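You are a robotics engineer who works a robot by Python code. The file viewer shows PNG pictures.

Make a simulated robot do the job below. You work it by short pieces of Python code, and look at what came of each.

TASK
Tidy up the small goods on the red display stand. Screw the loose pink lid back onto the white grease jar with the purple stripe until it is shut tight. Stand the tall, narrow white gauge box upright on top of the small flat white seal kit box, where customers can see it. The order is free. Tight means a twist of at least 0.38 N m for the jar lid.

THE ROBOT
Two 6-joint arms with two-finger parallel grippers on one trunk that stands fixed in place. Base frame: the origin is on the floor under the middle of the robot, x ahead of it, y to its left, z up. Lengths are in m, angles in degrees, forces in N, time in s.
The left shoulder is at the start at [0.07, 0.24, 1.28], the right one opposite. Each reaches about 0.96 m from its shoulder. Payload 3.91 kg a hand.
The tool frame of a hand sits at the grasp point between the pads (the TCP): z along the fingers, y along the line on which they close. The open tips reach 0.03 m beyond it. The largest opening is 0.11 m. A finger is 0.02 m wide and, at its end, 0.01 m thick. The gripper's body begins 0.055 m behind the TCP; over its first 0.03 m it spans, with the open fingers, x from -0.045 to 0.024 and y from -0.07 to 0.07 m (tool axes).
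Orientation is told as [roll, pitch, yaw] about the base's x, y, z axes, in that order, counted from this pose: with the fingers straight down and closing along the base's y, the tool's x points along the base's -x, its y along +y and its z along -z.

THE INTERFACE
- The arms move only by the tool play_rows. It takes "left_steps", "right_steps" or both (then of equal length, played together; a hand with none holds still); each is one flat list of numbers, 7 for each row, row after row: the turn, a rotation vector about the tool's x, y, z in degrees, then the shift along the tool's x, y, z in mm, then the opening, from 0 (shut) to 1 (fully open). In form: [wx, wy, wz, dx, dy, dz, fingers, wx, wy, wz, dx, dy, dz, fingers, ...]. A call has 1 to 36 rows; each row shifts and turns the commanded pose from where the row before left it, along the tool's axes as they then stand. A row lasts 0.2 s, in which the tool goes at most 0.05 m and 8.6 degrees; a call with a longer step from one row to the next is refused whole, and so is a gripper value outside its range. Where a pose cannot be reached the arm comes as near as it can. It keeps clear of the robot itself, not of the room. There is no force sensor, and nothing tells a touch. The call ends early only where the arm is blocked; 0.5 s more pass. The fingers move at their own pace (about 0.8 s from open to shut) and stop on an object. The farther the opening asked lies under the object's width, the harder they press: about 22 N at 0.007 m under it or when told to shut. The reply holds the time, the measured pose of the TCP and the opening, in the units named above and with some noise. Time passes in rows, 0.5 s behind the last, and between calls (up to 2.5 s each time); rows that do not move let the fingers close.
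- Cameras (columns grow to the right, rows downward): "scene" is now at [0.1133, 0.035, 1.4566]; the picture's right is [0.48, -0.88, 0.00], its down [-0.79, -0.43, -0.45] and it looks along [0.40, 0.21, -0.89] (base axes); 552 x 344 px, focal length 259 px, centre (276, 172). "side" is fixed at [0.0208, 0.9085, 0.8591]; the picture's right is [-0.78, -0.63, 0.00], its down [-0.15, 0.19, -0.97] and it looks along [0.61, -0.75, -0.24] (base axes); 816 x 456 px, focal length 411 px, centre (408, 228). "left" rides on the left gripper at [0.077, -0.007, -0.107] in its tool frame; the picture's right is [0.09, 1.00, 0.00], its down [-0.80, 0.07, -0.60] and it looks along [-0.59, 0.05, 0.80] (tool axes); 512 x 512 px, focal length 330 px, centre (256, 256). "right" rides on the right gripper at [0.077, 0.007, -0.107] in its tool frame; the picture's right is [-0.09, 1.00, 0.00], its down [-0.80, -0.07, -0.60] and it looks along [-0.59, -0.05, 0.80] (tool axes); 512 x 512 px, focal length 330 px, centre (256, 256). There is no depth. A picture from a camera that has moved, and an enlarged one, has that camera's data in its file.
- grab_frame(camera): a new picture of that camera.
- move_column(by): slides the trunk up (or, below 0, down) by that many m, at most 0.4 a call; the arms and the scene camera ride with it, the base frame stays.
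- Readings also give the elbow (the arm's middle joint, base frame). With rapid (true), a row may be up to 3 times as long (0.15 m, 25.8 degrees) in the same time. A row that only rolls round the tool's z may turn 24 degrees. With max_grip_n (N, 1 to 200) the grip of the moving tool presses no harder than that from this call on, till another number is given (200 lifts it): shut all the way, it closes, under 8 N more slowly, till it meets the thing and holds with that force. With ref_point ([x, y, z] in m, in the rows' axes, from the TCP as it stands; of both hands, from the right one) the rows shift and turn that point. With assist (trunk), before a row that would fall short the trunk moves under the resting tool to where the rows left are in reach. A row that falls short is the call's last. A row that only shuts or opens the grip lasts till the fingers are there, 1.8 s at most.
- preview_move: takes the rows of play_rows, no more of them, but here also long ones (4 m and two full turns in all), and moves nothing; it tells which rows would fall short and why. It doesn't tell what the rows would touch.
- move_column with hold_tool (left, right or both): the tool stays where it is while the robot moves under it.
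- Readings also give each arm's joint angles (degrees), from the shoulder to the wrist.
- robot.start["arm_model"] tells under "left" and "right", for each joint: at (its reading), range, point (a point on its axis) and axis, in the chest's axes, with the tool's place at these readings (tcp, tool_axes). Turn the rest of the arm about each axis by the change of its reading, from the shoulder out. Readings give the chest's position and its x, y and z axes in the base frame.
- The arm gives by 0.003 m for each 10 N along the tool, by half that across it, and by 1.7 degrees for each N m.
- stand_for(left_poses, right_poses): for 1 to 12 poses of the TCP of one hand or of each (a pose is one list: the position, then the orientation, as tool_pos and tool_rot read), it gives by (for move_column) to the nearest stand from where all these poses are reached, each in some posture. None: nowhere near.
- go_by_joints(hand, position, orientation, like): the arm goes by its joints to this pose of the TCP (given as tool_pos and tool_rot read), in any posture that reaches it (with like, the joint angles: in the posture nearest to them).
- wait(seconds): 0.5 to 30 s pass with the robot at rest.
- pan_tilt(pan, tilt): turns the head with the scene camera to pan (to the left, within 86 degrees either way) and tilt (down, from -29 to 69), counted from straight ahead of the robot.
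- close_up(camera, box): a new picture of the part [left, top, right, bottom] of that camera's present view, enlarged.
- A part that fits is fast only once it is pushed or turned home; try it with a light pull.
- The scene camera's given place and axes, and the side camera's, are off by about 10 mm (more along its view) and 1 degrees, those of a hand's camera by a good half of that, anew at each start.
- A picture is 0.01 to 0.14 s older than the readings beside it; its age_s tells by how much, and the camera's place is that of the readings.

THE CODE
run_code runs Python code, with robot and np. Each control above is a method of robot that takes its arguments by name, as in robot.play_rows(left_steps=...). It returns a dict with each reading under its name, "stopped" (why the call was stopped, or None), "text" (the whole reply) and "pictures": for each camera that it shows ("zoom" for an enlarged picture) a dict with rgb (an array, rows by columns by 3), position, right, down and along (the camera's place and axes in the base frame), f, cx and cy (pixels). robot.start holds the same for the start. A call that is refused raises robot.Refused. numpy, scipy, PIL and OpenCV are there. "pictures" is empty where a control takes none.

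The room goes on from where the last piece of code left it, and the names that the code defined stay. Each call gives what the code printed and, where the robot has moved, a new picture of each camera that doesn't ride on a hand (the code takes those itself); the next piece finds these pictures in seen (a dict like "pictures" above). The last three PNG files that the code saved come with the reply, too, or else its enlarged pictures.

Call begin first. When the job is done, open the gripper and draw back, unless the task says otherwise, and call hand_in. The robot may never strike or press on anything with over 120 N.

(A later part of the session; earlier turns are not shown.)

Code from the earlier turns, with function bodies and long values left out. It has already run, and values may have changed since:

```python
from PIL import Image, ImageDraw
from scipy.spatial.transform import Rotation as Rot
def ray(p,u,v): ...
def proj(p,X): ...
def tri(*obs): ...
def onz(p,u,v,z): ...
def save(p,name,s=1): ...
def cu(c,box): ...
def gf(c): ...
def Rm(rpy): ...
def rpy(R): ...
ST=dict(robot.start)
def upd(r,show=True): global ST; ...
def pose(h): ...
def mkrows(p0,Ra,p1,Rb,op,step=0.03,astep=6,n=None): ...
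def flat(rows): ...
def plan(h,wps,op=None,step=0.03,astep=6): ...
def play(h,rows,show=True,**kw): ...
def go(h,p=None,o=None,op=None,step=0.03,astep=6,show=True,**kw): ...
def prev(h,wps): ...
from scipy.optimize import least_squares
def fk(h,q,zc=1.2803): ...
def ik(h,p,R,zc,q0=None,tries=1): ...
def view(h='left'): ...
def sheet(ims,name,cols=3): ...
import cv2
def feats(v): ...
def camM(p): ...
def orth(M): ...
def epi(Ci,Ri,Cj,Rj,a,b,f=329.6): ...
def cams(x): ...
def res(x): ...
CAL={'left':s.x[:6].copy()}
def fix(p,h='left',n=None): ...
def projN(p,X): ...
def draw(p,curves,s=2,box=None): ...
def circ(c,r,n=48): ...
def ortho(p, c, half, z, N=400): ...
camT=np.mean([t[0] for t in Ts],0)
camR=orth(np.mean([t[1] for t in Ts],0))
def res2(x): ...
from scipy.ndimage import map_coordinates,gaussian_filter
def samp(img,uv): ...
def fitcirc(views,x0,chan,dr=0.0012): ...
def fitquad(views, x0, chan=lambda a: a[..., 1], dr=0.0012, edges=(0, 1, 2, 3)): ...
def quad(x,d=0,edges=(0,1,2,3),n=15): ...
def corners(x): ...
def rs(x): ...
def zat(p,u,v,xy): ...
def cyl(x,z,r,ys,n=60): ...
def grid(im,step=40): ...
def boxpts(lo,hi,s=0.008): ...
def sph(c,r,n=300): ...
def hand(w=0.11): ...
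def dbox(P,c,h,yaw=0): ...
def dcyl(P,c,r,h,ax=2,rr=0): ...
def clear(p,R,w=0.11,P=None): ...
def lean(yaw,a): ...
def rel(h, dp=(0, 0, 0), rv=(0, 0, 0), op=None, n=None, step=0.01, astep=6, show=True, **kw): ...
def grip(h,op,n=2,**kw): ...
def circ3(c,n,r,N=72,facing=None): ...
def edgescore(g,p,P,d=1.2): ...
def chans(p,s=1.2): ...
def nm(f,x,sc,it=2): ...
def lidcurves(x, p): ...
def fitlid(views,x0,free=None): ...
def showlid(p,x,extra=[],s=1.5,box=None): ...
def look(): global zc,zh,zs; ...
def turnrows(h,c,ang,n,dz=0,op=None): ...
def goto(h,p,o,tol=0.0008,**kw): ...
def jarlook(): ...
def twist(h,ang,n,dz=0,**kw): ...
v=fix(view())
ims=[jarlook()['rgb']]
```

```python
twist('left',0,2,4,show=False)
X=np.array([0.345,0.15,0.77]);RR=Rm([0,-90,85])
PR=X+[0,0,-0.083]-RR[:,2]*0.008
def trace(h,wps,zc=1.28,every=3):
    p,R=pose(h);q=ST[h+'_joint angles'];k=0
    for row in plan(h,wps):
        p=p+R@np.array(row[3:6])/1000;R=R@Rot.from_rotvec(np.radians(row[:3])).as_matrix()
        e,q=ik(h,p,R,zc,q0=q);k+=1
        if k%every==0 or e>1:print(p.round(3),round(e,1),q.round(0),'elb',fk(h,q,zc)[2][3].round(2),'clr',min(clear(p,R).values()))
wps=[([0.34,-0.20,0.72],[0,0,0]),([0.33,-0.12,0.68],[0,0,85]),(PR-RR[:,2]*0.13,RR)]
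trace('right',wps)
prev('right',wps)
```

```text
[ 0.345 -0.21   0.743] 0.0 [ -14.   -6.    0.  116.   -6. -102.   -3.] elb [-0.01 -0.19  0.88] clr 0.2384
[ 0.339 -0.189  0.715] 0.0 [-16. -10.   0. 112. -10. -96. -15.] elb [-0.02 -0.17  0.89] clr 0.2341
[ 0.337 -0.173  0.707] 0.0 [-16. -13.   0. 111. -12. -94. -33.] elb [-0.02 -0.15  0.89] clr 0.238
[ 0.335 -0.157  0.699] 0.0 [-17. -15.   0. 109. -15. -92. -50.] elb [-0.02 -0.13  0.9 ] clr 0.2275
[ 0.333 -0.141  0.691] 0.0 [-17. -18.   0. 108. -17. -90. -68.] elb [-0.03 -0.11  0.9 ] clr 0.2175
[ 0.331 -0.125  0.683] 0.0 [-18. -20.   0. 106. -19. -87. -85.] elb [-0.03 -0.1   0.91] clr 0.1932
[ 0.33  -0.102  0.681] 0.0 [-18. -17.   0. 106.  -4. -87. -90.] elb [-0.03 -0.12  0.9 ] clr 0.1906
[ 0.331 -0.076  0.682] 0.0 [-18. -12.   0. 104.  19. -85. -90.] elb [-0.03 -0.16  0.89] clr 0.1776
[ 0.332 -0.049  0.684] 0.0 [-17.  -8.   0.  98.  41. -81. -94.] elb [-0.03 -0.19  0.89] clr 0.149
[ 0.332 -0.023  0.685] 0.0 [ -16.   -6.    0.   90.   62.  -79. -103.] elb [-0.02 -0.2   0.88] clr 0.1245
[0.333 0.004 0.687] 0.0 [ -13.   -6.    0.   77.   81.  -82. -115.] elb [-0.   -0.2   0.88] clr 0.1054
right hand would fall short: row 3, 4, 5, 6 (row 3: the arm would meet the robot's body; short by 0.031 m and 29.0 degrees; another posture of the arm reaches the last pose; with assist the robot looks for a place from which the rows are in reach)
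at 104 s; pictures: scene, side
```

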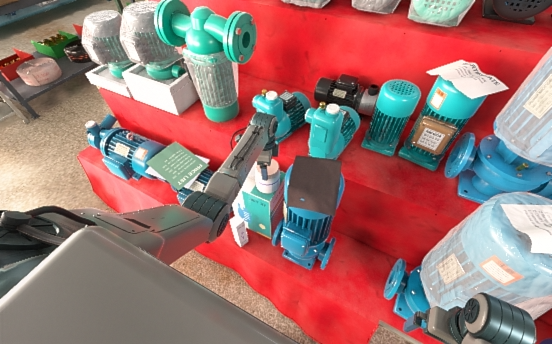

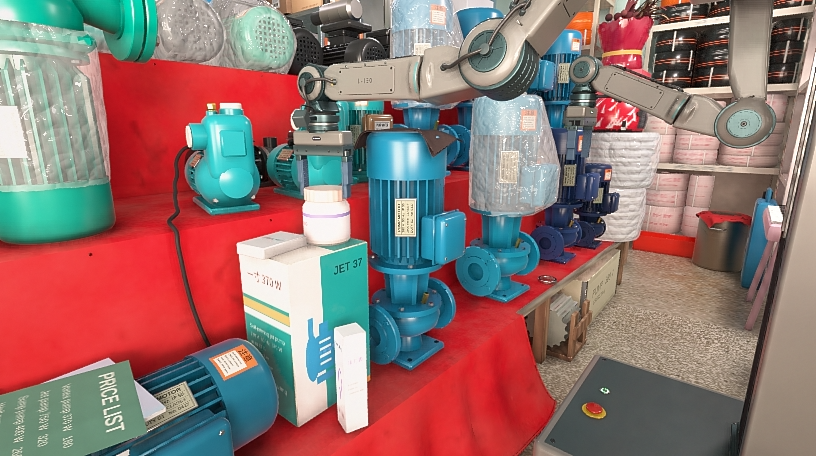

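```python
def meet(X,tilt,az=88,yawL=-90):
    T=Rot.from_euler('x',-tilt,degrees=True).as_matrix()
    RL=T@Rm([0,0,yawL]);Rr=T@Rm([0,-90,az]);X=np.array(X,float)
    return X,RL,X+RL[:,2]*0.083-Rr[:,2]*0.008,Rr
for X_,tl in [([0.345,0.15,0.77],0),([0.37,0.15,0.72],0),([0.37,0.13,0.72],0),([0.37,0.12,0.74],10),([0.37,0.10,0.74],15),([0.37,0.10,0.72],20),([0.37,0.08,0.72],25)]:
    pl,RL,pr,Rr=meet(X_,tl)
    a=robot.stand_for(left_poses=[[*map(float,pl),*map(float,rpy(RL))]])['text'];b=robot.stand_for(right_poses=[[*map(float,pr),*map(float,rpy(Rr))]])['text']
    e,q=ik('left',pl,RL,1.28,q0=[0,-10,0,90,0,-90,-90]);e2,q2=ik('right',pr,Rr,1.28,q0=[-5,-15,0,60,75,-80,-120])
    print(X_,tl,RL[:,2].round(2),a,q.round(0),'|',b,q2.round(0),round(e,1),round(e2,1))
```

```text
solution.py:74: UserWarning: Gimbal lock detected. Setting third angle to zero since it is not possible to uniquely determine all angles.
[0.345, 0.15, 0.77] 0 [ 0.  0. -1.] by: None [ -15.  -20.    0.  118.  -20. -102. -100.] | by: None [  -6.  -19.    0.   63.   74.  -80. -122.] 0.0 0.0
[0.37, 0.15, 0.72] 0 [ 0.  0. -1.] by: 0.1 [-12. -17.   0. 108. -16. -96. -95.] | by: None [   4.  -16.    0.   42.   80.  -77. -133.] 0.0 0.0
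[0.37, 0.13, 0.72] 0 [ 0.  0. -1.] by: None [-12. -20.   0. 107. -20. -95. -96.] | by: None [   3.  -15.    0.   45.   81.  -78. -132.] 0.0 0.0
[0.37, 0.12, 0.74] 10 [ 0.   -0.17 -0.98] by: 0.1 [ -11.  -17.    0.  111.   -7. -100.  -94.] | by: None [  -4.  -15.    0.   64.   69.  -77. -118.] 0.0 0.0
[0.37, 0.1, 0.74] 15 [ 0.   -0.26 -0.97] by: None [-11. -17.   0. 110.  -2. -99. -94.] | by: None [  -6.  -13.    0.   70.   64.  -77. -114.] 0.0 0.0
[0.37, 0.1, 0.72] 20 [ 0.   -0.34 -0.94] by: 0.1 [-11. -13.   0. 107.   7. -96. -92.] | by: None [  -6.  -13.    0.   70.   60.  -75. -113.] 0.0 0.0
[0.37, 0.08, 0.72] 25 [ 0.   -0.42 -0.91] by: 0.1 [-12. -14.   0. 106.  11. -95. -92.] | by: 0.0 [  -8.  -12.    0.   75.   56.  -76. -109.] 0.0 0.0
at 104 s; pictures: scene, side
```

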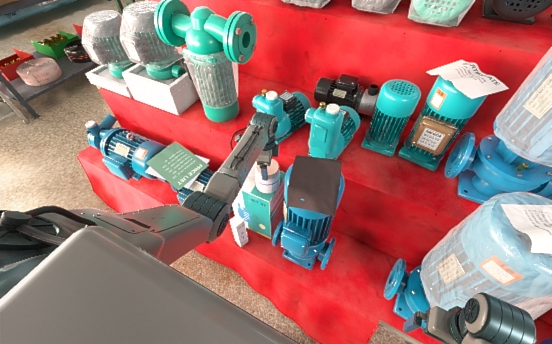

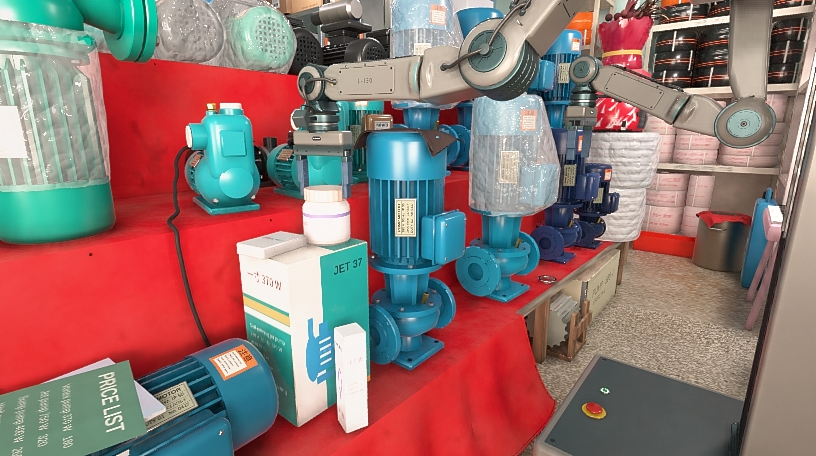

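```python
import warnings;warnings.filterwarnings('ignore')
for X_,tl in [([0.37,0.08,0.70],30),([0.37,0.07,0.70],30),([0.37,0.06,0.70],30),([0.37,0.07,0.68],30),([0.38,0.07,0.70],35),([0.38,0.06,0.69],35),([0.39,0.05,0.69],35),([0.39,0.04,0.69],40)]:
    pl,RL,pr,Rr=meet(X_,tl,90,0)
    a=robot.stand_for(left_poses=[[*map(float,pl),*map(float,rpy(RL))]])['text'];b=robot.stand_for(right_poses=[[*map(float,pr),*map(float,rpy(Rr))]])['text']
    e,q=ik('left',pl,RL,1.28,q0=[0,-10,0,90,0,-90,0]);e2,q2=ik('right',pr,Rr,1.28,q0=[-5,-15,0,60,75,-80,-120])
    print(X_,tl,a,q.round(0),'|',b,q2.round(0),round(e,1),round(e2,1),min(clear(pl,RL).values()),min(clear(pr,Rr).values()))
```

```text
[0.37, 0.08, 0.7] 30 by: 0.0 [-11. -11.   0. 102.  20. -91.  -2.] | by: 0.0 [  -7.  -12.    0.   74.   50.  -76. -108.] 0.0 0.0 0.0683 0.0562
[0.37, 0.07, 0.7] 30 by: 0.0 [-11. -12.   0. 102.  18. -91.  -2.] | by: 0.0 [  -7.  -11.    0.   75.   51.  -77. -108.] 0.0 0.0 0.0683 0.0636
[0.37, 0.06, 0.7] 30 by: 0.1 [-11. -14.   0. 101.  17. -91.  -3.] | by: -0.1 [  -7.  -10.    0.   75.   52.  -77. -108.] 0.0 0.0 0.0683 0.0717
[0.37, 0.07, 0.68] 30 by: 0.0 [-11. -12.   0.  98.  19. -88.  -3.] | by: 0.0 [  -5.  -10.    0.   70.   52.  -75. -110.] 0.0 0.0 0.0613 0.0636
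[0.38, 0.07, 0.7] 35 by: 0.0 [-10. -10.   0.  99.  26. -90.  -2.] | by: 0.0 [  -6.  -11.    0.   77.   45.  -77. -104.] 0.0 0.0 0.0559 0.0634
[0.38, 0.06, 0.69] 35 by: 0.0 [-10. -11.   0.  97.  24. -89.  -3.] | by: 0.0 [  -6.  -10.    0.   76.   47.  -77. -105.] 0.0 0.0 0.0522 0.0724
[0.39, 0.05, 0.69] 35 by: 0.0 [ -8. -12.   0.  96.  23. -89.  -2.] | by: -0.1 [  -5.   -9.    0.   75.   48.  -77. -105.] 0.0 0.0 0.0427 0.0784
[0.39, 0.04, 0.69] 40 by: 0.0 [ -8. -11.   0.  94.  29. -88.  -3.] | by: 0.0 [  -6.   -9.    0.   79.   43.  -78. -102.] 0.0 0.0 0.0406 0.0942
at 104 s; pictures: scene, side
```

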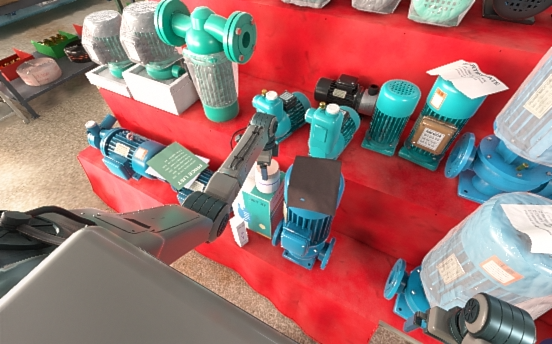

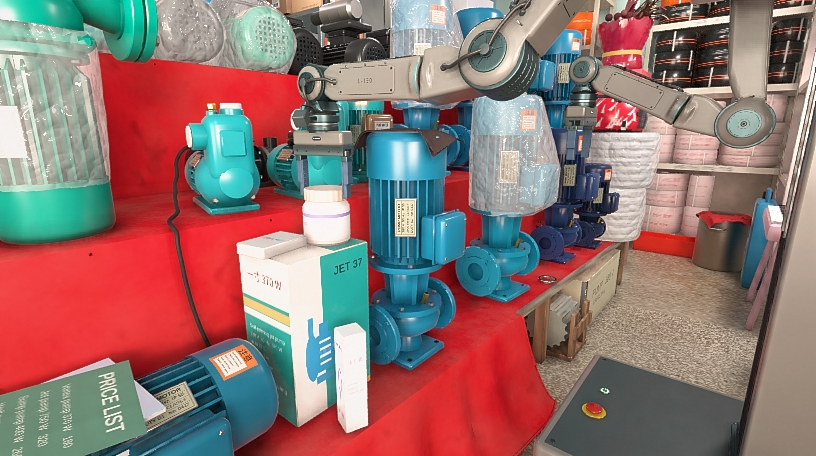

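```python
PL,RL,PR,RR=meet([0.38,0.065,0.68],35,90,0);PR=PR+RL[:,2]*0.003
wr=[([0.35,-0.23,0.72],[0,0,0]),([0.36,-0.20,0.70],[0,-20,90]),(PR-RR[:,2]*0.13,RR)]
trace('right',wr+[(PR,RR)]);r=prev('right',wr+[(PR,RR)])
wl=[([0.677,0.358,0.80],None),([0.62,0.37,0.80],[0,0,0]),([0.40,0.36,0.76],[0,0,0]),([0.38,0.20,0.70],[-20,0,0]),(PL,RL)]
trace('left',wl);prev('left',wl)
if 'every row is in reach' in r['text']: play('right',plan('right',wr))
```

```text
[ 0.352 -0.232  0.743] 0.0 [ -13.   -2.    0.  115.   -2. -102.   -1.] elb [-0.   -0.23  0.88] clr 0.251
[ 0.351 -0.226  0.717] 0.0 [-15.  -1.   0. 112.   1. -96. -11.] elb [-0.01 -0.23  0.88] clr 0.2539
[ 0.353 -0.221  0.714] 0.0 [-15.   0.   0. 112.   6. -93. -27.] elb [-0.02 -0.24  0.88] clr 0.2652
[ 0.355 -0.215  0.71 ] 0.0 [-15.   2.   0. 111.  11. -92. -43.] elb [-0.02 -0.25  0.88] clr 0.2819
[ 0.357 -0.209  0.706] 0.0 [-15.   3.   0. 110.  17. -91. -60.] elb [-0.02 -0.26  0.88] clr 0.2795
[ 0.359 -0.204  0.703] 0.0 [-14.   4.   0. 108.  22. -92. -76.] elb [-0.01 -0.27  0.88] clr 0.2584
[ 0.363 -0.183  0.698] 0.0 [-12.   4.   0. 104.  30. -91. -88.] elb [ 0.   -0.27  0.88] clr 0.2362
[ 0.373 -0.132  0.692] 0.0 [-10.   3.   0.  97.  47. -87. -92.] elb [ 0.02 -0.26  0.87] clr 0.2063
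[ 0.38  -0.076  0.674] 0.0 [ -8.  -1.   0.  87.  54. -84. -99.] elb [ 0.03 -0.23  0.87] clr 0.1508
[ 0.38  -0.012  0.629] 0.0 [  -6.   -8.    0.   77.   48.  -78. -105.] elb [ 0.05 -0.18  0.87] clr 0.0891
every row is in reach
[0.672 0.359 0.8  ] 0.0 [ 34.  12.   0.  63.  10. -97. -70.] elb [0.31 0.32 0.96] clr 0.024
[0.658 0.362 0.8  ] 0.0 [ 32.  12.   0.  66.  11. -99. -52.] elb [0.3  0.33 0.95] clr 0.0162
[0.644 0.365 0.8  ] 0.0 [  30.   13.    0.   70.   12. -100.  -34.] elb [0.29 0.33 0.95] clr 0.0145
[0.629 0.368 0.8  ] 0.0 [  28.   14.    0.   73.   12. -101.  -16.] elb [0.27 0.34 0.94] clr 0.0187
[0.592 0.369 0.795] 0.0 [  22.   15.    0.   80.   14. -103.   -3.] elb [0.24 0.35 0.92] clr 0.0299
[0.51  0.365 0.78 ] 0.0 [  10.   18.    0.   94.   18. -104.    1.] elb [0.16 0.37 0.9 ] clr 0.0472
[0.427 0.361 0.765] 0.0 [  -3.   21.    0.  106.   22. -102.    6.] elb [0.07 0.39 0.9 ] clr 0.0655
[0.393 0.307 0.74 ] 0.0 [ -8.  16.   0. 108.  23. -99.   6.] elb [0.04 0.35 0.89] clr 0.0606
[0.383 0.227 0.71 ] 0.0 [ -9.   7.   0. 105.  24. -95.   3.] elb [0.02 0.29 0.88] clr 0.0677
[0.38  0.146 0.692] 0.0 [-10.  -2.   0. 101.  24. -91.   0.] elb [0.02 0.23 0.87] clr 0.0532
[0.38  0.065 0.68 ] 0.0 [-10. -10.   0.  96.  25. -87.  -3.] elb [0.02 0.17 0.88] clr 0.0502
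every row is in reach
t 109.7 stopped None
  left [0.6759, 0.3607, 0.7545] [0.3, -0.4, -70.2] 0.0866 [34.5, 11.2, 0.0, 56.1, 9.4, -90.6, -76.4] elb [0.3145, 0.3184, 0.96]
  right [0.3799, -0.0978, 0.6899] [-0.1, -54.8, 90.2] 0.1098 [-9.0, 1.8, 0.0, 90.9, 56.9, -85.3, -97.0] elb [0.0231, -0.252, 0.8716]
at 110 s; pictures: scene, side
```

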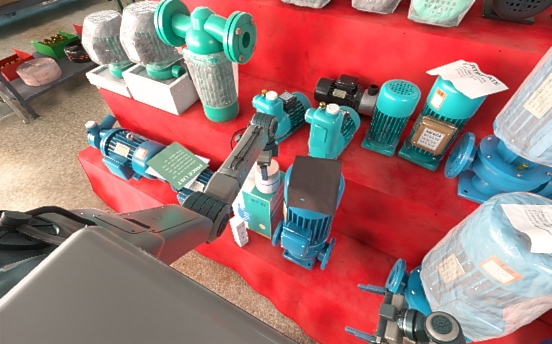

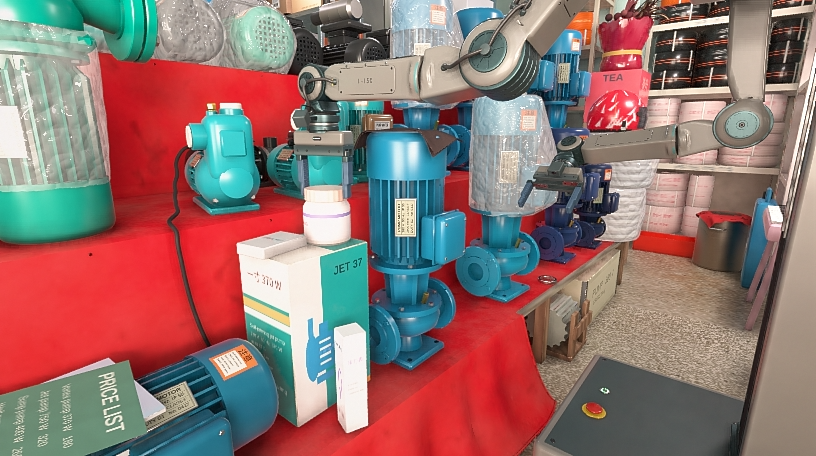

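```python
v0=fix(view())
play('left',plan('left',[([0.676,0.360,0.80],None),([0.66,0.39,0.80],None),([0.62,0.39,0.80],[0,0,0])],step=0.012,astep=5))
v1=fix(view());z1=cu('side',[240,120,400,260])
sheet([v0['rgb'],v1['rgb']],'a.png',2);save(z1,'b.png')
```

```text
t 114.7 stopped None
  left [0.6216, 0.3904, 0.8019] [0.4, 0.5, -0.1] 0.0866 [26.8, 16.4, 0.0, 74.6, 14.5, -102.3, -4.6] elb [0.2659, 0.357, 0.9384]
  right [0.3802, -0.0978, 0.6895] [-0.2, -54.8, 90.5] 0.1098 [-9.0, 1.9, 0.0, 90.8, 57.0, -85.2, -97.1] elb [0.0282, -0.2564, 0.8734]
at 115 s; pictures: scene, side, a.png, b.png
```

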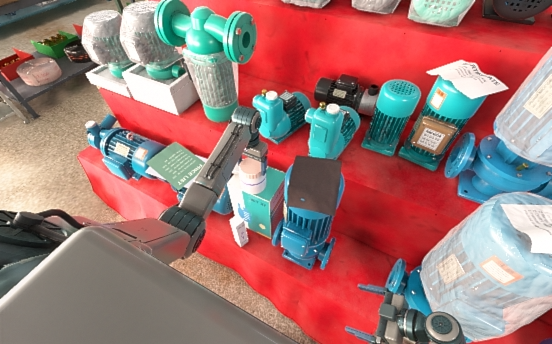

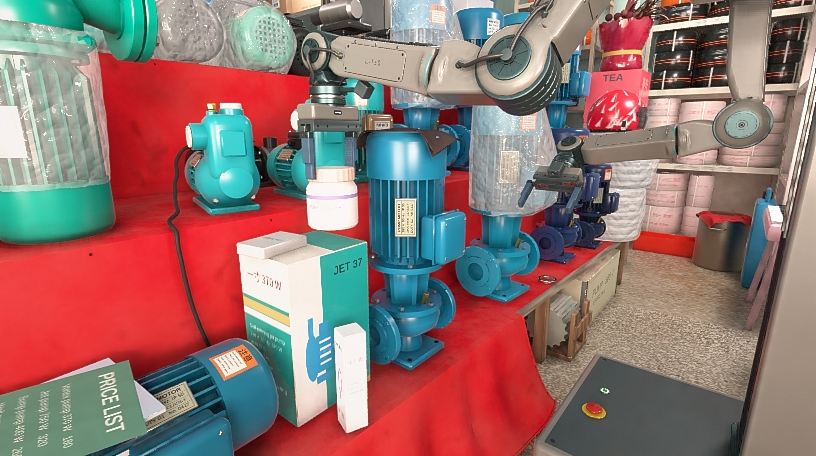

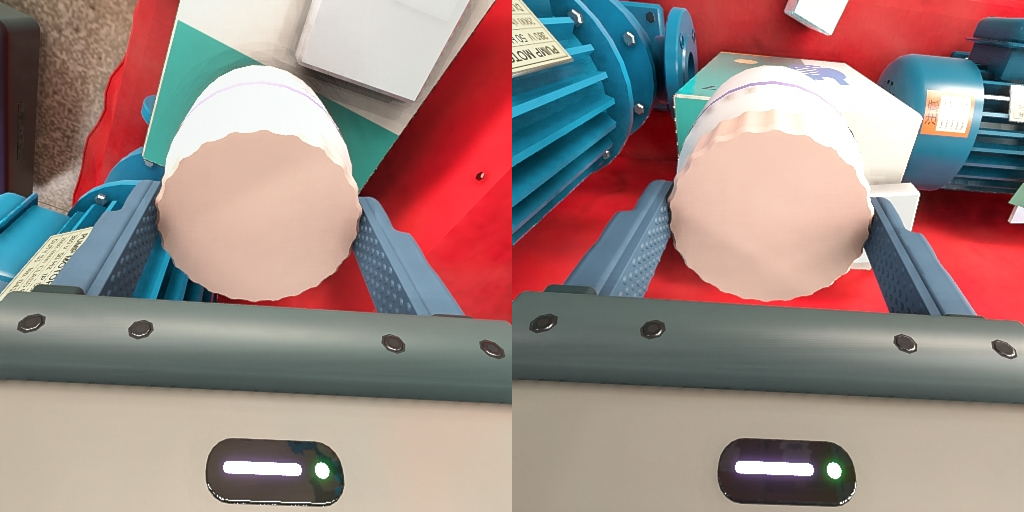

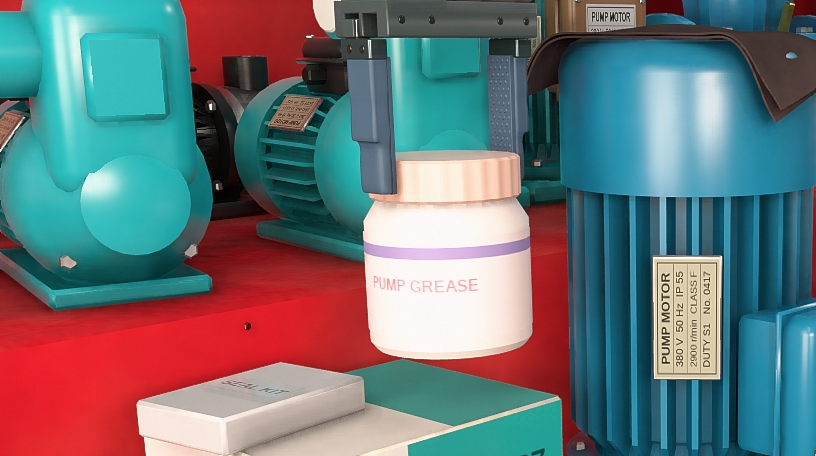

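```python
play('left',plan('left',[([0.40,0.36,0.76],[0,0,0]),([0.38,0.20,0.70],[-20,0,0])],step=0.018,astep=3))
v2=fix(view())
d=np.abs(v2['rgb'][150:290,180:340].astype(float)-v1['rgb'][150:290,180:340]).mean();print(d,ST['left_opening'])
if ST['left_opening']>0.083:
    play('left',plan('left',[(PL,RL)],step=0.015,astep=3))
upd(robot.pan_tilt(pan=8,tilt=62),False)
v3=fix(view());vr=view('right')
sheet([v2['rgb'],v3['rgb'],vr['rgb']],'a.png',3)
save(cu('side',[440,130,640,300]),'b.png')
```

```text
t 119.9 stopped None
  left [0.3802, 0.1977, 0.6992] [-19.9, -0.3, 0.1] 0.0866 [-10.1, 3.9, 0.0, 104.1, 23.9, -93.0, 2.2] elb [0.0182, 0.2687, 0.8753]
  right [0.3801, -0.0983, 0.6896] [-0.3, -54.8, 90.5] 0.1098 [-8.9, 1.9, 0.0, 90.6, 57.0, -85.2, -97.1] elb [0.0266, -0.2532, 0.8719]
30.606681547619047 0.0866
t 122.3 stopped None
  left [0.3816, 0.0675, 0.68] [-34.9, -0.1, 0.1] 0.0866 [-9.8, -9.5, 0.0, 96.3, 25.7, -87.5, -2.9] elb [0.0197, 0.1725, 0.8776]
  right [0.3795, -0.0981, 0.6892] [-0.3, -54.8, 90.5] 0.1098 [-8.9, 1.9, 0.0, 90.6, 57.0, -85.2, -97.1] elb [0.0266, -0.2532, 0.8719]
at 123 s; pictures: scene, side, a.png, b.png
```

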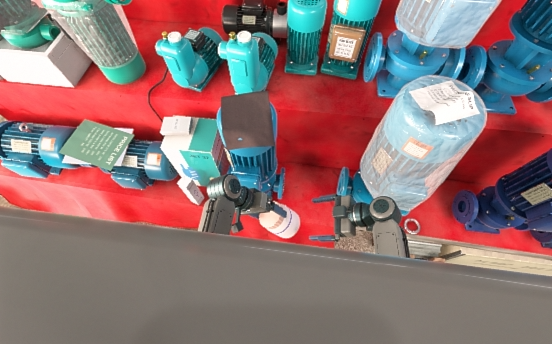

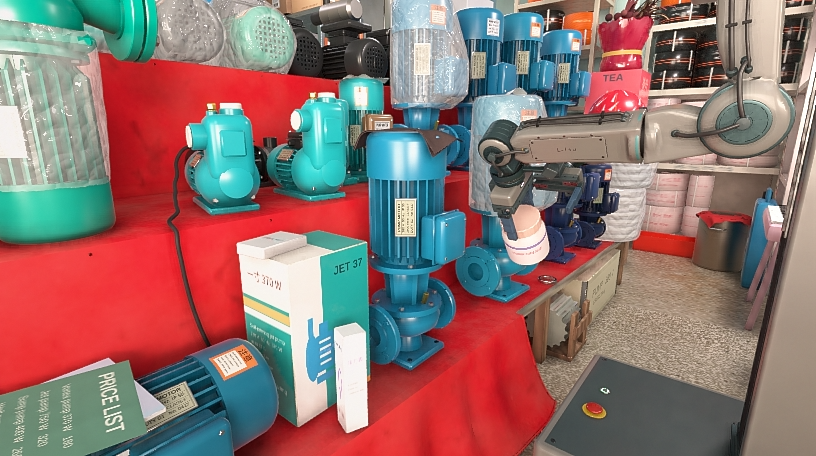

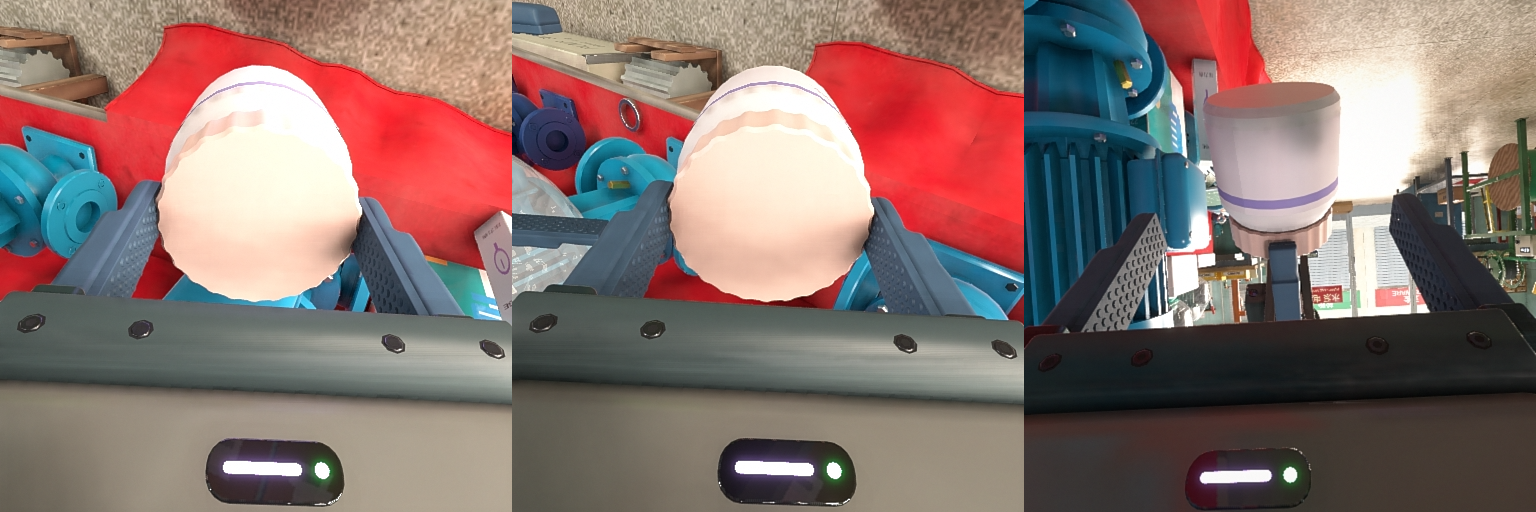

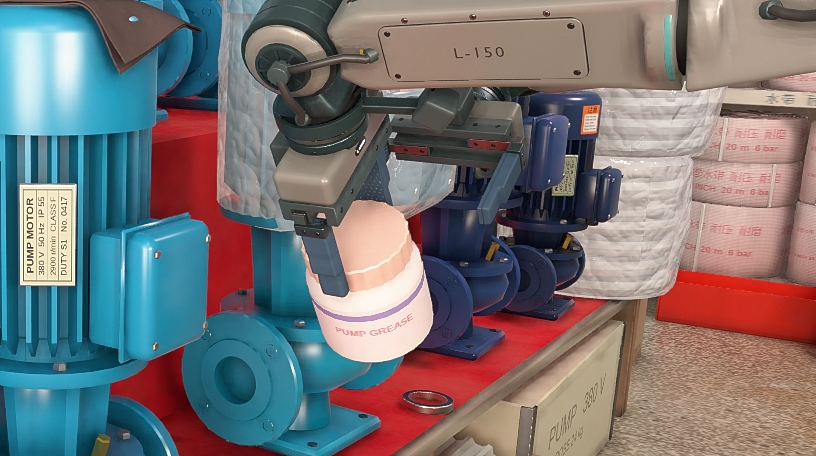

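```python
tp,tR=pose('left')
PR=tp+tR[:,2]*0.086-RR[:,2]*0.008;print(PR)
goto('right',PR-RR[:,2]*0.05,RR,step=0.015)
def jarcurves():
    tp,tR=pose('left');return [circ3(tp+tR[:,2]*d,tR[:,2],0.048)[0] for d in (0.052,0.086,0.118)]
vr=view('right')
Image.fromarray(draw(vr,jarcurves(),2,[0,0,512,340])).save('a.png')
u,v_=proj(gf('scene'),PR);save(cu('scene',[int(u-55),int(v_-35),int(u+55),int(v_+35)]),'b.png',1.5)
```

```text
[0.3815 0.0115 0.6142]
right at [0.3817, -0.0301, 0.6418] [0.0, -55.1, 89.7] 0.1098 [-7.0, -6.4, 0.0, 80.9, 49.7, -79.9, -102.7] None
at 126 s; pictures: scene, side, a.png, b.png
```

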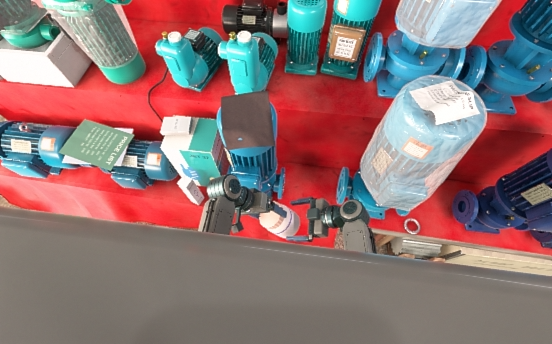

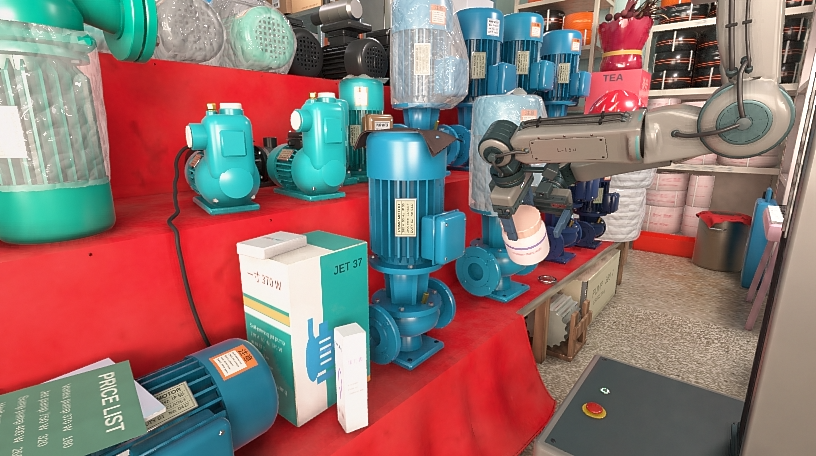

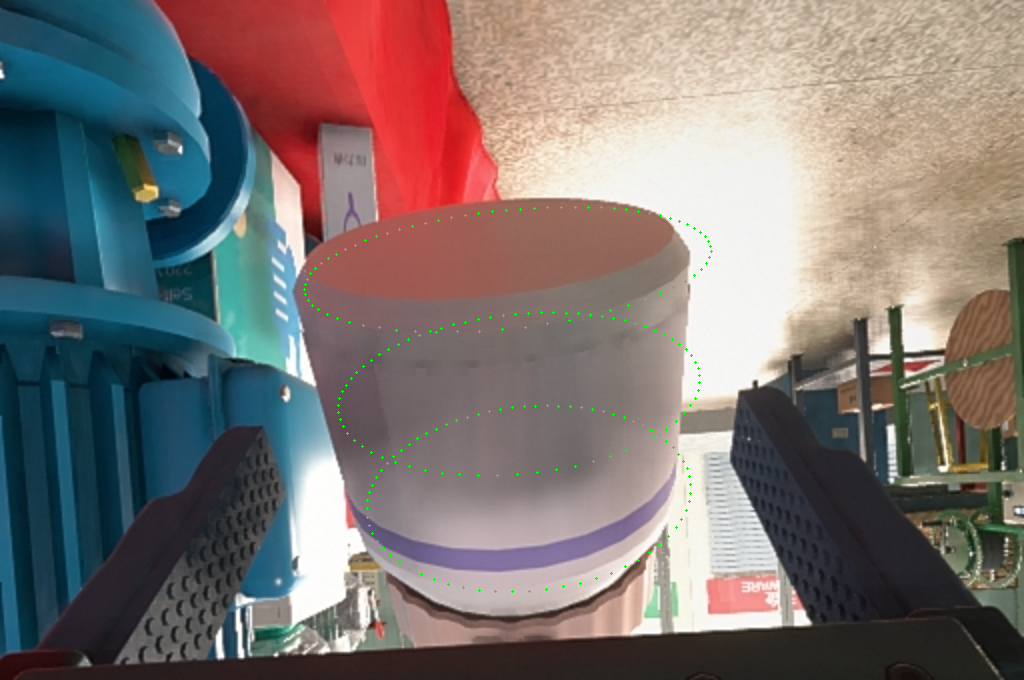

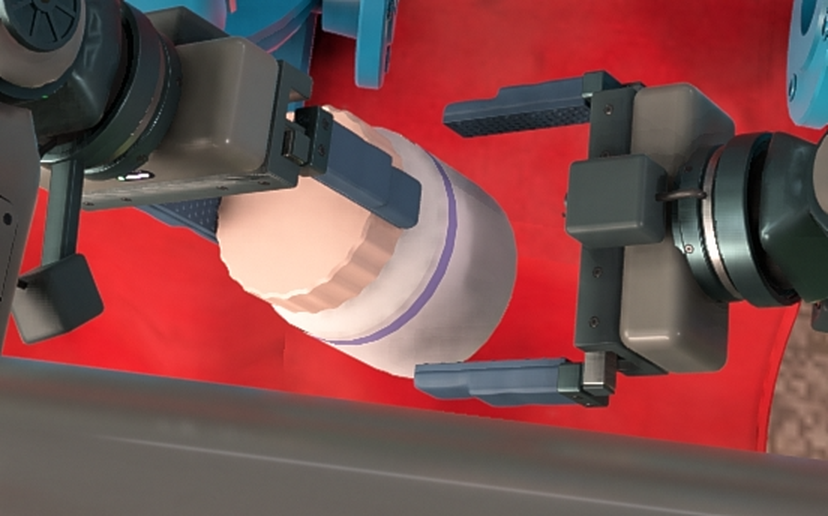

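```python
rp,rR=pose('right')
P=np.array([[.0096,-.055,.0268],[-.0096,-.055,.0268],[.0096,.055,.0268],[-.0096,.055,.0268]])@rR.T+rp
tuv=np.array([[262,427],[286,490],[741,392],[731,458]])/2
print(projN(vr,P)-tuv)
def rr_(x):
    CAL['right']=x;return np.r_[(projN(fix(vr,'right'),P)-tuv).ravel(),x[:3]/5,x[3:]/0.6]
s=least_squares(rr_,np.zeros(6));rr_(s.x);print(s.x)
a=draw(fix(vr,'right'),jarcurves(),1.5,[0,0,512,340])
goto('right',PR-RR[:,2]*0.032,RR,step=0.01)
vr2=fix(view('right'),'right')
sheet([a,draw(vr2,jarcurves(),1.5,[0,0,512,340])],'a.png',2)
```

```text
[[ 4.0884 -6.4046]
 [ 3.9906 -3.0125]
 [ 9.7874 -8.6675]
 [ 9.2846 -4.1138]]
[ 2.6111 -2.8137 -3.808  -0.2308  0.1991 -0.1922]
right at [0.3803, -0.015, 0.6312] [0.3, -54.9, 90.2] 0.1098 [-6.3, -7.9, 0.0, 77.7, 48.4, -78.4, -104.5] None
at 128 s; pictures: scene, side, a.png
```

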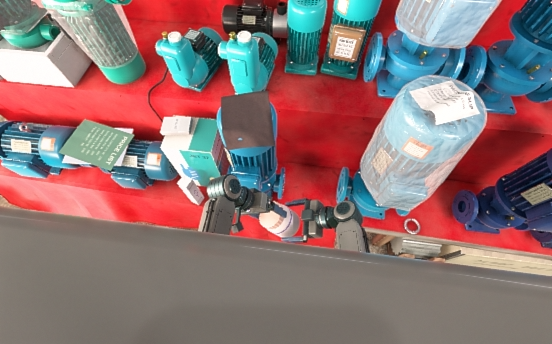

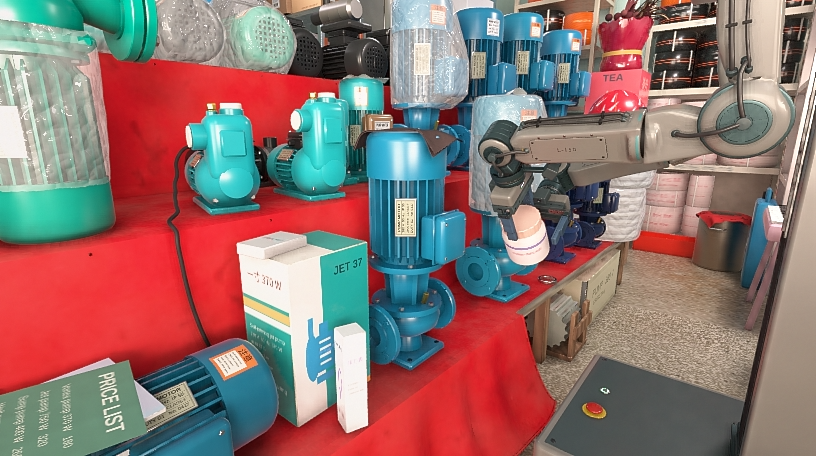

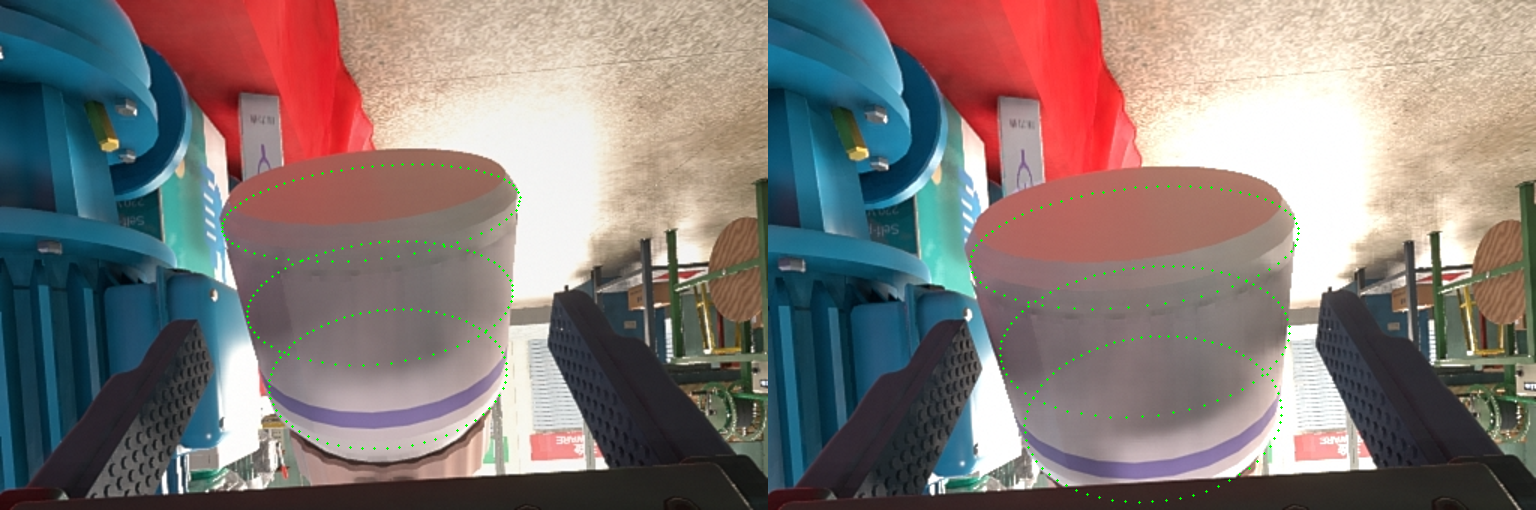

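```python
goto('right',PR+[0.0005,0,0],RR,step=0.008)
a=draw(fix(view('right'),'right'),jarcurves(),1.5,[0,0,512,340])
upd(robot.wait(seconds=0.5))
grip('right',0.0,4)
b=draw(fix(view('right'),'right'),jarcurves(),1.5,[0,0,512,340])
sheet([a,b],'a.png',2)
u,v_=proj(gf('scene'),PR);SB=[int(u-55),int(v_-35),int(u+55),int(v_+35)];save(cu('scene',SB),'b.png',1.5)
save(cu('side',[480,170,590,280]),'c.png')
```

```text
right at [0.3814, 0.0125, 0.6151] [-0.6, -55.1, 90.3] 0.1098 [-5.4, -10.4, 0.0, 73.5, 46.7, -75.1, -106.6] None
t 130.4 stopped None
  left [0.3812, 0.0675, 0.6795] [-35.1, -0.1, 0.0] 0.0866 [-9.8, -9.5, 0.0, 96.3, 25.7, -87.5, -3.0] elb [0.0197, 0.1725, 0.8776]
  right [0.3813, 0.0126, 0.6152] [-0.5, -55.1, 90.2] 0.1098 [-5.4, -10.4, 0.0, 73.5, 46.7, -75.1, -106.6] elb [0.0503, -0.1651, 0.8795]
t 131.8 stopped None
  left [0.3798, 0.0677, 0.6784] [-35.3, 0.1, -0.2] 0.0866 [-9.7, -9.5, 0.0, 96.2, 25.8, -87.7, -3.0] elb [0.0197, 0.1725, 0.8776]
  right [0.3813, 0.0126, 0.6154] [-0.2, -55.0, 89.9] 0.0931 [-5.4, -10.4, 0.0, 73.6, 46.7, -75.1, -106.4] elb [0.0503, -0.1651, 0.8795]
at 132 s; pictures: scene, side, a.png, b.png, c.png
```

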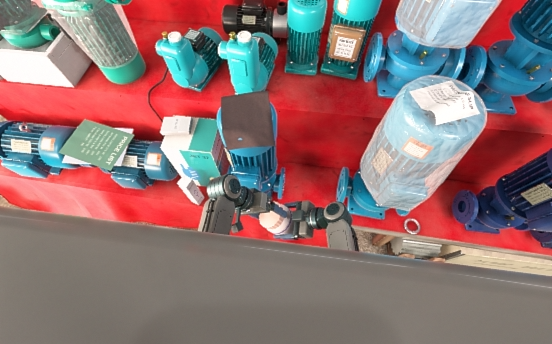

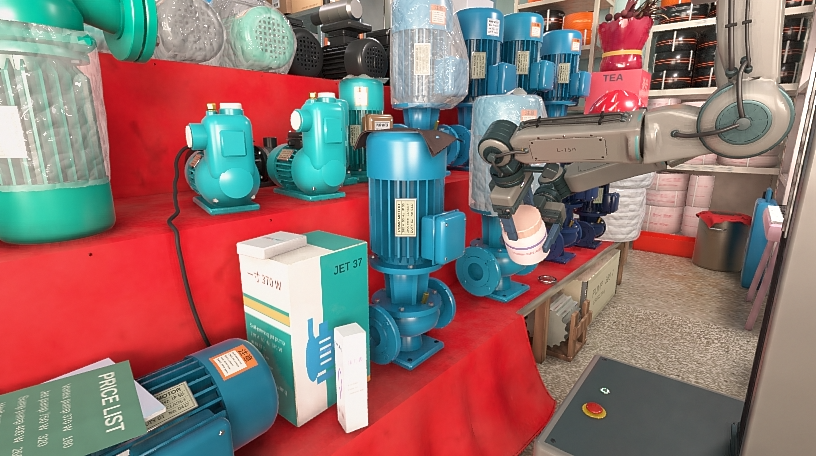

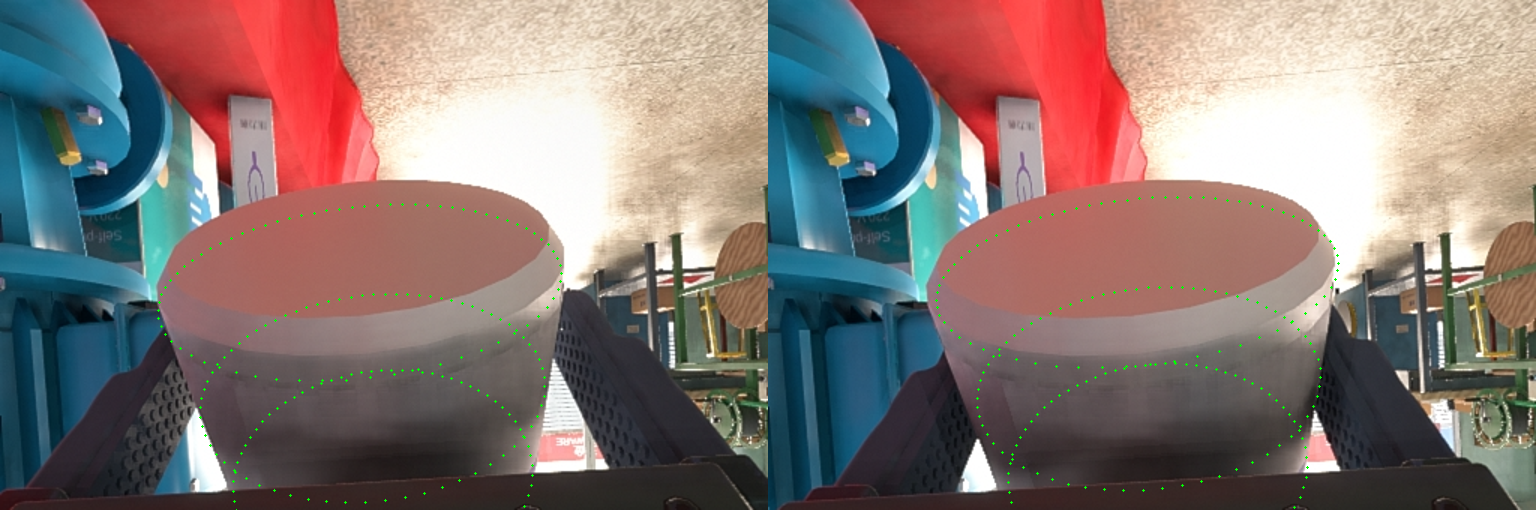

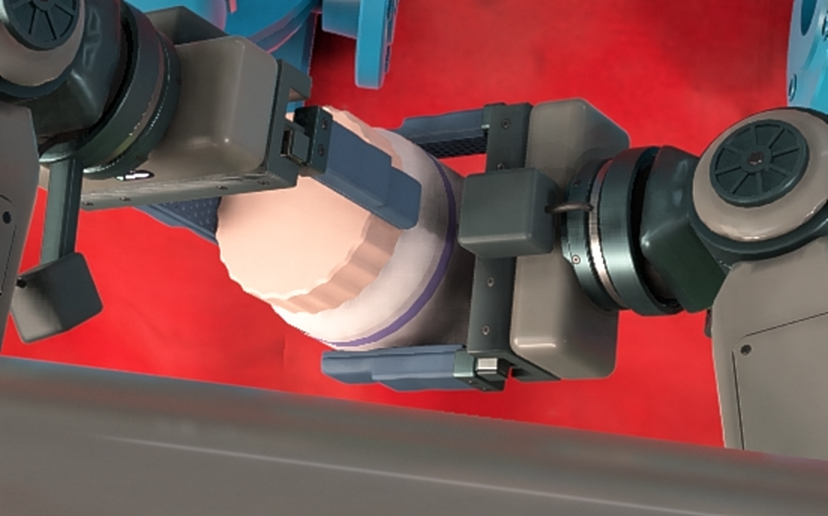

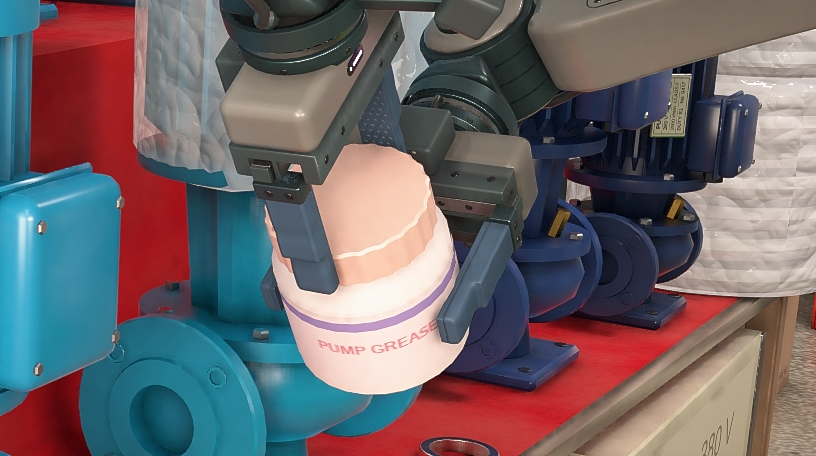

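```python
def gray(p): return cv2.cvtColor(p['rgb'].astype('uint8'),cv2.COLOR_RGB2GRAY)
refR=view('right');refL=fix(view('left'));RL0=pose('left')[1];RR0=pose('right')[1];AX=RL0[:,2].copy();Q0=ST['left_joint angles'][6]
mk=np.zeros((512,512),np.uint8);mk[5:110,260:505]=255;mk[110:200,385:505]=255;mk[200:290,460:507]=255
pts0=cv2.goodFeaturesToTrack(gray(refR),200,0.01,5,mask=mk)
def rrot():
    p=view('right');p1,st,err=cv2.calcOpticalFlowPyrLK(gray(refR),gray(p),pts0,None,winSize=(21,21),maxLevel=3)
    k=st.ravel()==1;a=pts0[k,0];b=p1[k,0]
    def d(u):
        x=np.c_[(u-256)/329.6,np.ones(len(u))];return x/np.linalg.norm(x,axis=1)[:,None]
    A,B=d(a),d(b);w=np.ones(len(a))
    for it in range(4):
        r_,_=Rot.align_vectors(A,B,w);e=np.linalg.norm(r_.apply(B)-A,axis=1)*330;w=1/(1+(e/0.3)**2)
    rv=orth(camM(refR))@np.degrees(r_.as_rotvec());return rv,p
def lidprof(p):
    tp,tR=pose('left');t=np.radians(np.arange(0,360,0.25));out=0
    # lid rim in the tool frame, seen by the fixed hand camera
    C=camT+camR@CAL['left'][:3]/1000;Rr=camR@Rot.from_rotvec(np.radians(CAL['left'][3:6])).as_matrix()
    g=gaussian_filter(p['rgb'][...,2].astype(float),0.7)
    for r_ in np.arange(0.040,0.046,0.0005):
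        d=(np.c_[r_*np.cos(t),r_*np.sin(t),np.full(len(t),0.0105)]-C)@Rr;out=out+samp(g,256+329.6*d[:,:2]/d[:,2:])
    return out-gaussian_filter(out,30,mode='wrap')
def slip(p):
    a,b=lidprof(refL),lidprof(p);k=np.r_[0:200,520:640,800:920,1240:1440]
    c=[(a[k]*np.roll(b,-s)[k]).sum() for s in range(-28,29)];return (np.argmax(c)-28)*0.25
CUM=0;LOG=[]
def meas():
    rv,p=rrot();pl=view('left')
    l=np.degrees(Rot.from_matrix(pose('left')[1]@RL0.T).as_rotvec())@AX;r=np.degrees(Rot.from_matrix(pose('right')[1]@RR0.T).as_rotvec())@AX
    print('cmd %5.1f  left lag %5.2f  q7 lag %5.2f  right read %5.2f  right cam %5.2f'%(CUM,CUM-l,CUM-(Q0-ST['left_joint angles'][6]),r,rv@AX),rv.round(2),'lid slip',slip(pl),ST['left_opening'],ST['right_opening'])
    LOG.append((CUM,p,pl));return CUM-l,rv@AX
meas()
for k in range(4):
    play('left',[[0,0,1.5,0,0,0,0]]*2+[[0]*7],show=False);CUM+=3
    a,b=meas()
    if min(a,b)>1.2:break
save(cu('side',[480,170,590,280]),'c.png')
```

```text
cmd   0.0  left lag  0.00  q7 lag  0.00  right read  0.00  right cam  0.26 [ 0.27 -0.48  0.02] lid slip 0.0 0.0866 0.0931
cmd   3.0  left lag  0.78  q7 lag  0.80  right read  0.48  right cam  0.50 [ 0.02 -0.16 -0.51] lid slip 0.0 0.0866 0.0931
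cmd   6.0  left lag  1.00  q7 lag  0.90  right read  0.62  right cam -0.51 [-1.19  1.7  -0.58] lid slip 0.0 0.0866 0.0931
cmd   9.0  left lag  0.90  q7 lag  0.80  right read  0.70  right cam -0.41 [-1.07  1.67 -0.68] lid slip 0.25 0.0866 0.0931
cmd  12.0  left lag  1.17  q7 lag  1.00  right read  0.90  right cam  0.83 [ 0.1  -0.43 -0.71] lid slip 0.0 0.0866 0.0931
at 135 s; pictures: scene, side, c.png
```

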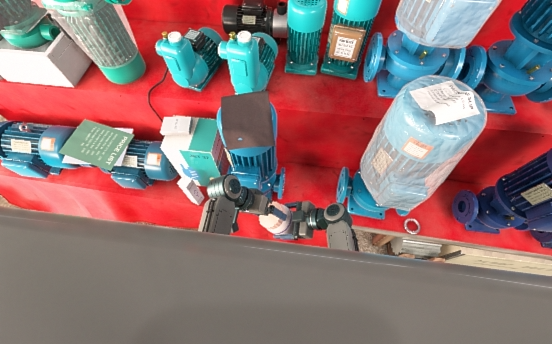

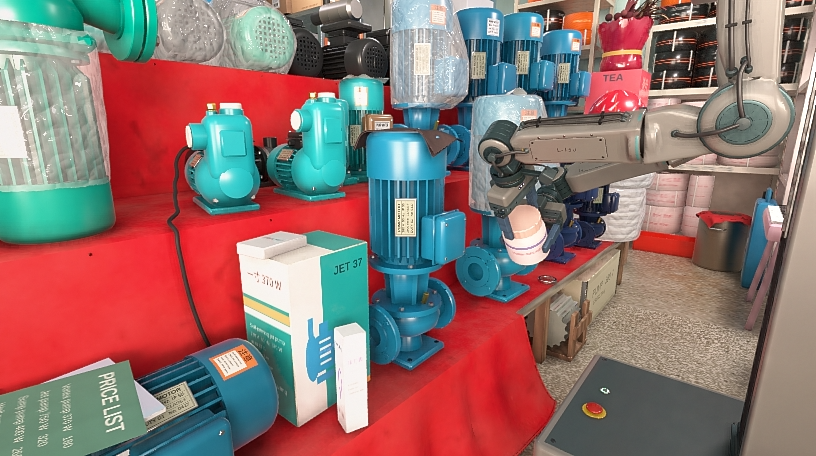

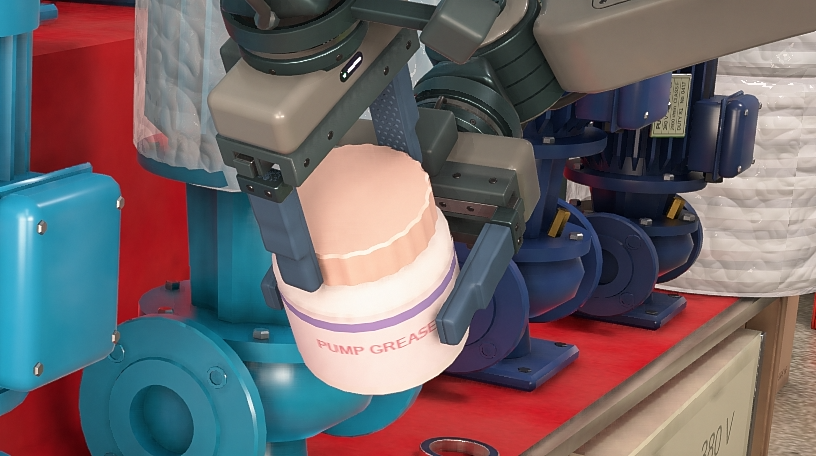

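```python
def meas():
    pl=view('left');ls=[];rs_=[]
    for i in range(2):
        upd(robot.wait(seconds=0.5),False)
        ls.append(np.degrees(Rot.from_matrix(pose('left')[1]@RL0.T).as_rotvec())@AX);rs_.append(np.degrees(Rot.from_matrix(pose('right')[1]@RR0.T).as_rotvec())@AX)
    l,r=np.mean(ls),np.mean(rs_)
    print('cmd %5.1f  left lag %5.2f  q7 lag %5.2f  right read %5.2f'%(CUM,CUM-l,CUM-(Q0-ST['left_joint angles'][6]),r),'lid slip',slip(pl),ST['left_opening'],ST['right_opening'])
    return CUM-l,r
meas()
for k in range(4):
    play('left',[[0,0,1.5,0,0,0,0]]*2,show=False);CUM+=3
    a,b=meas()
    if (a+b)/2>1.35:break
save(cu('side',[480,170,590,280]),'c.png')
```

```text
cmd  12.0  left lag  0.96  q7 lag  1.00  right read  0.84 lid slip 0.0 0.0866 0.0931
cmd  15.0  left lag  1.05  q7 lag  1.00  right read  0.99 lid slip 0.25 0.0866 0.0929
cmd  18.0  left lag  1.46  q7 lag  1.40  right read  1.00 lid slip 0.25 0.0866 0.0929
cmd  21.0  left lag  1.16  q7 lag  1.10  right read  1.04 lid slip 0.0 0.0866 0.0929
cmd  24.0  left lag  1.21  q7 lag  1.10  right read  1.16 lid slip 0.25 0.0866 0.0929
at 144 s; pictures: scene, side, c.png
```

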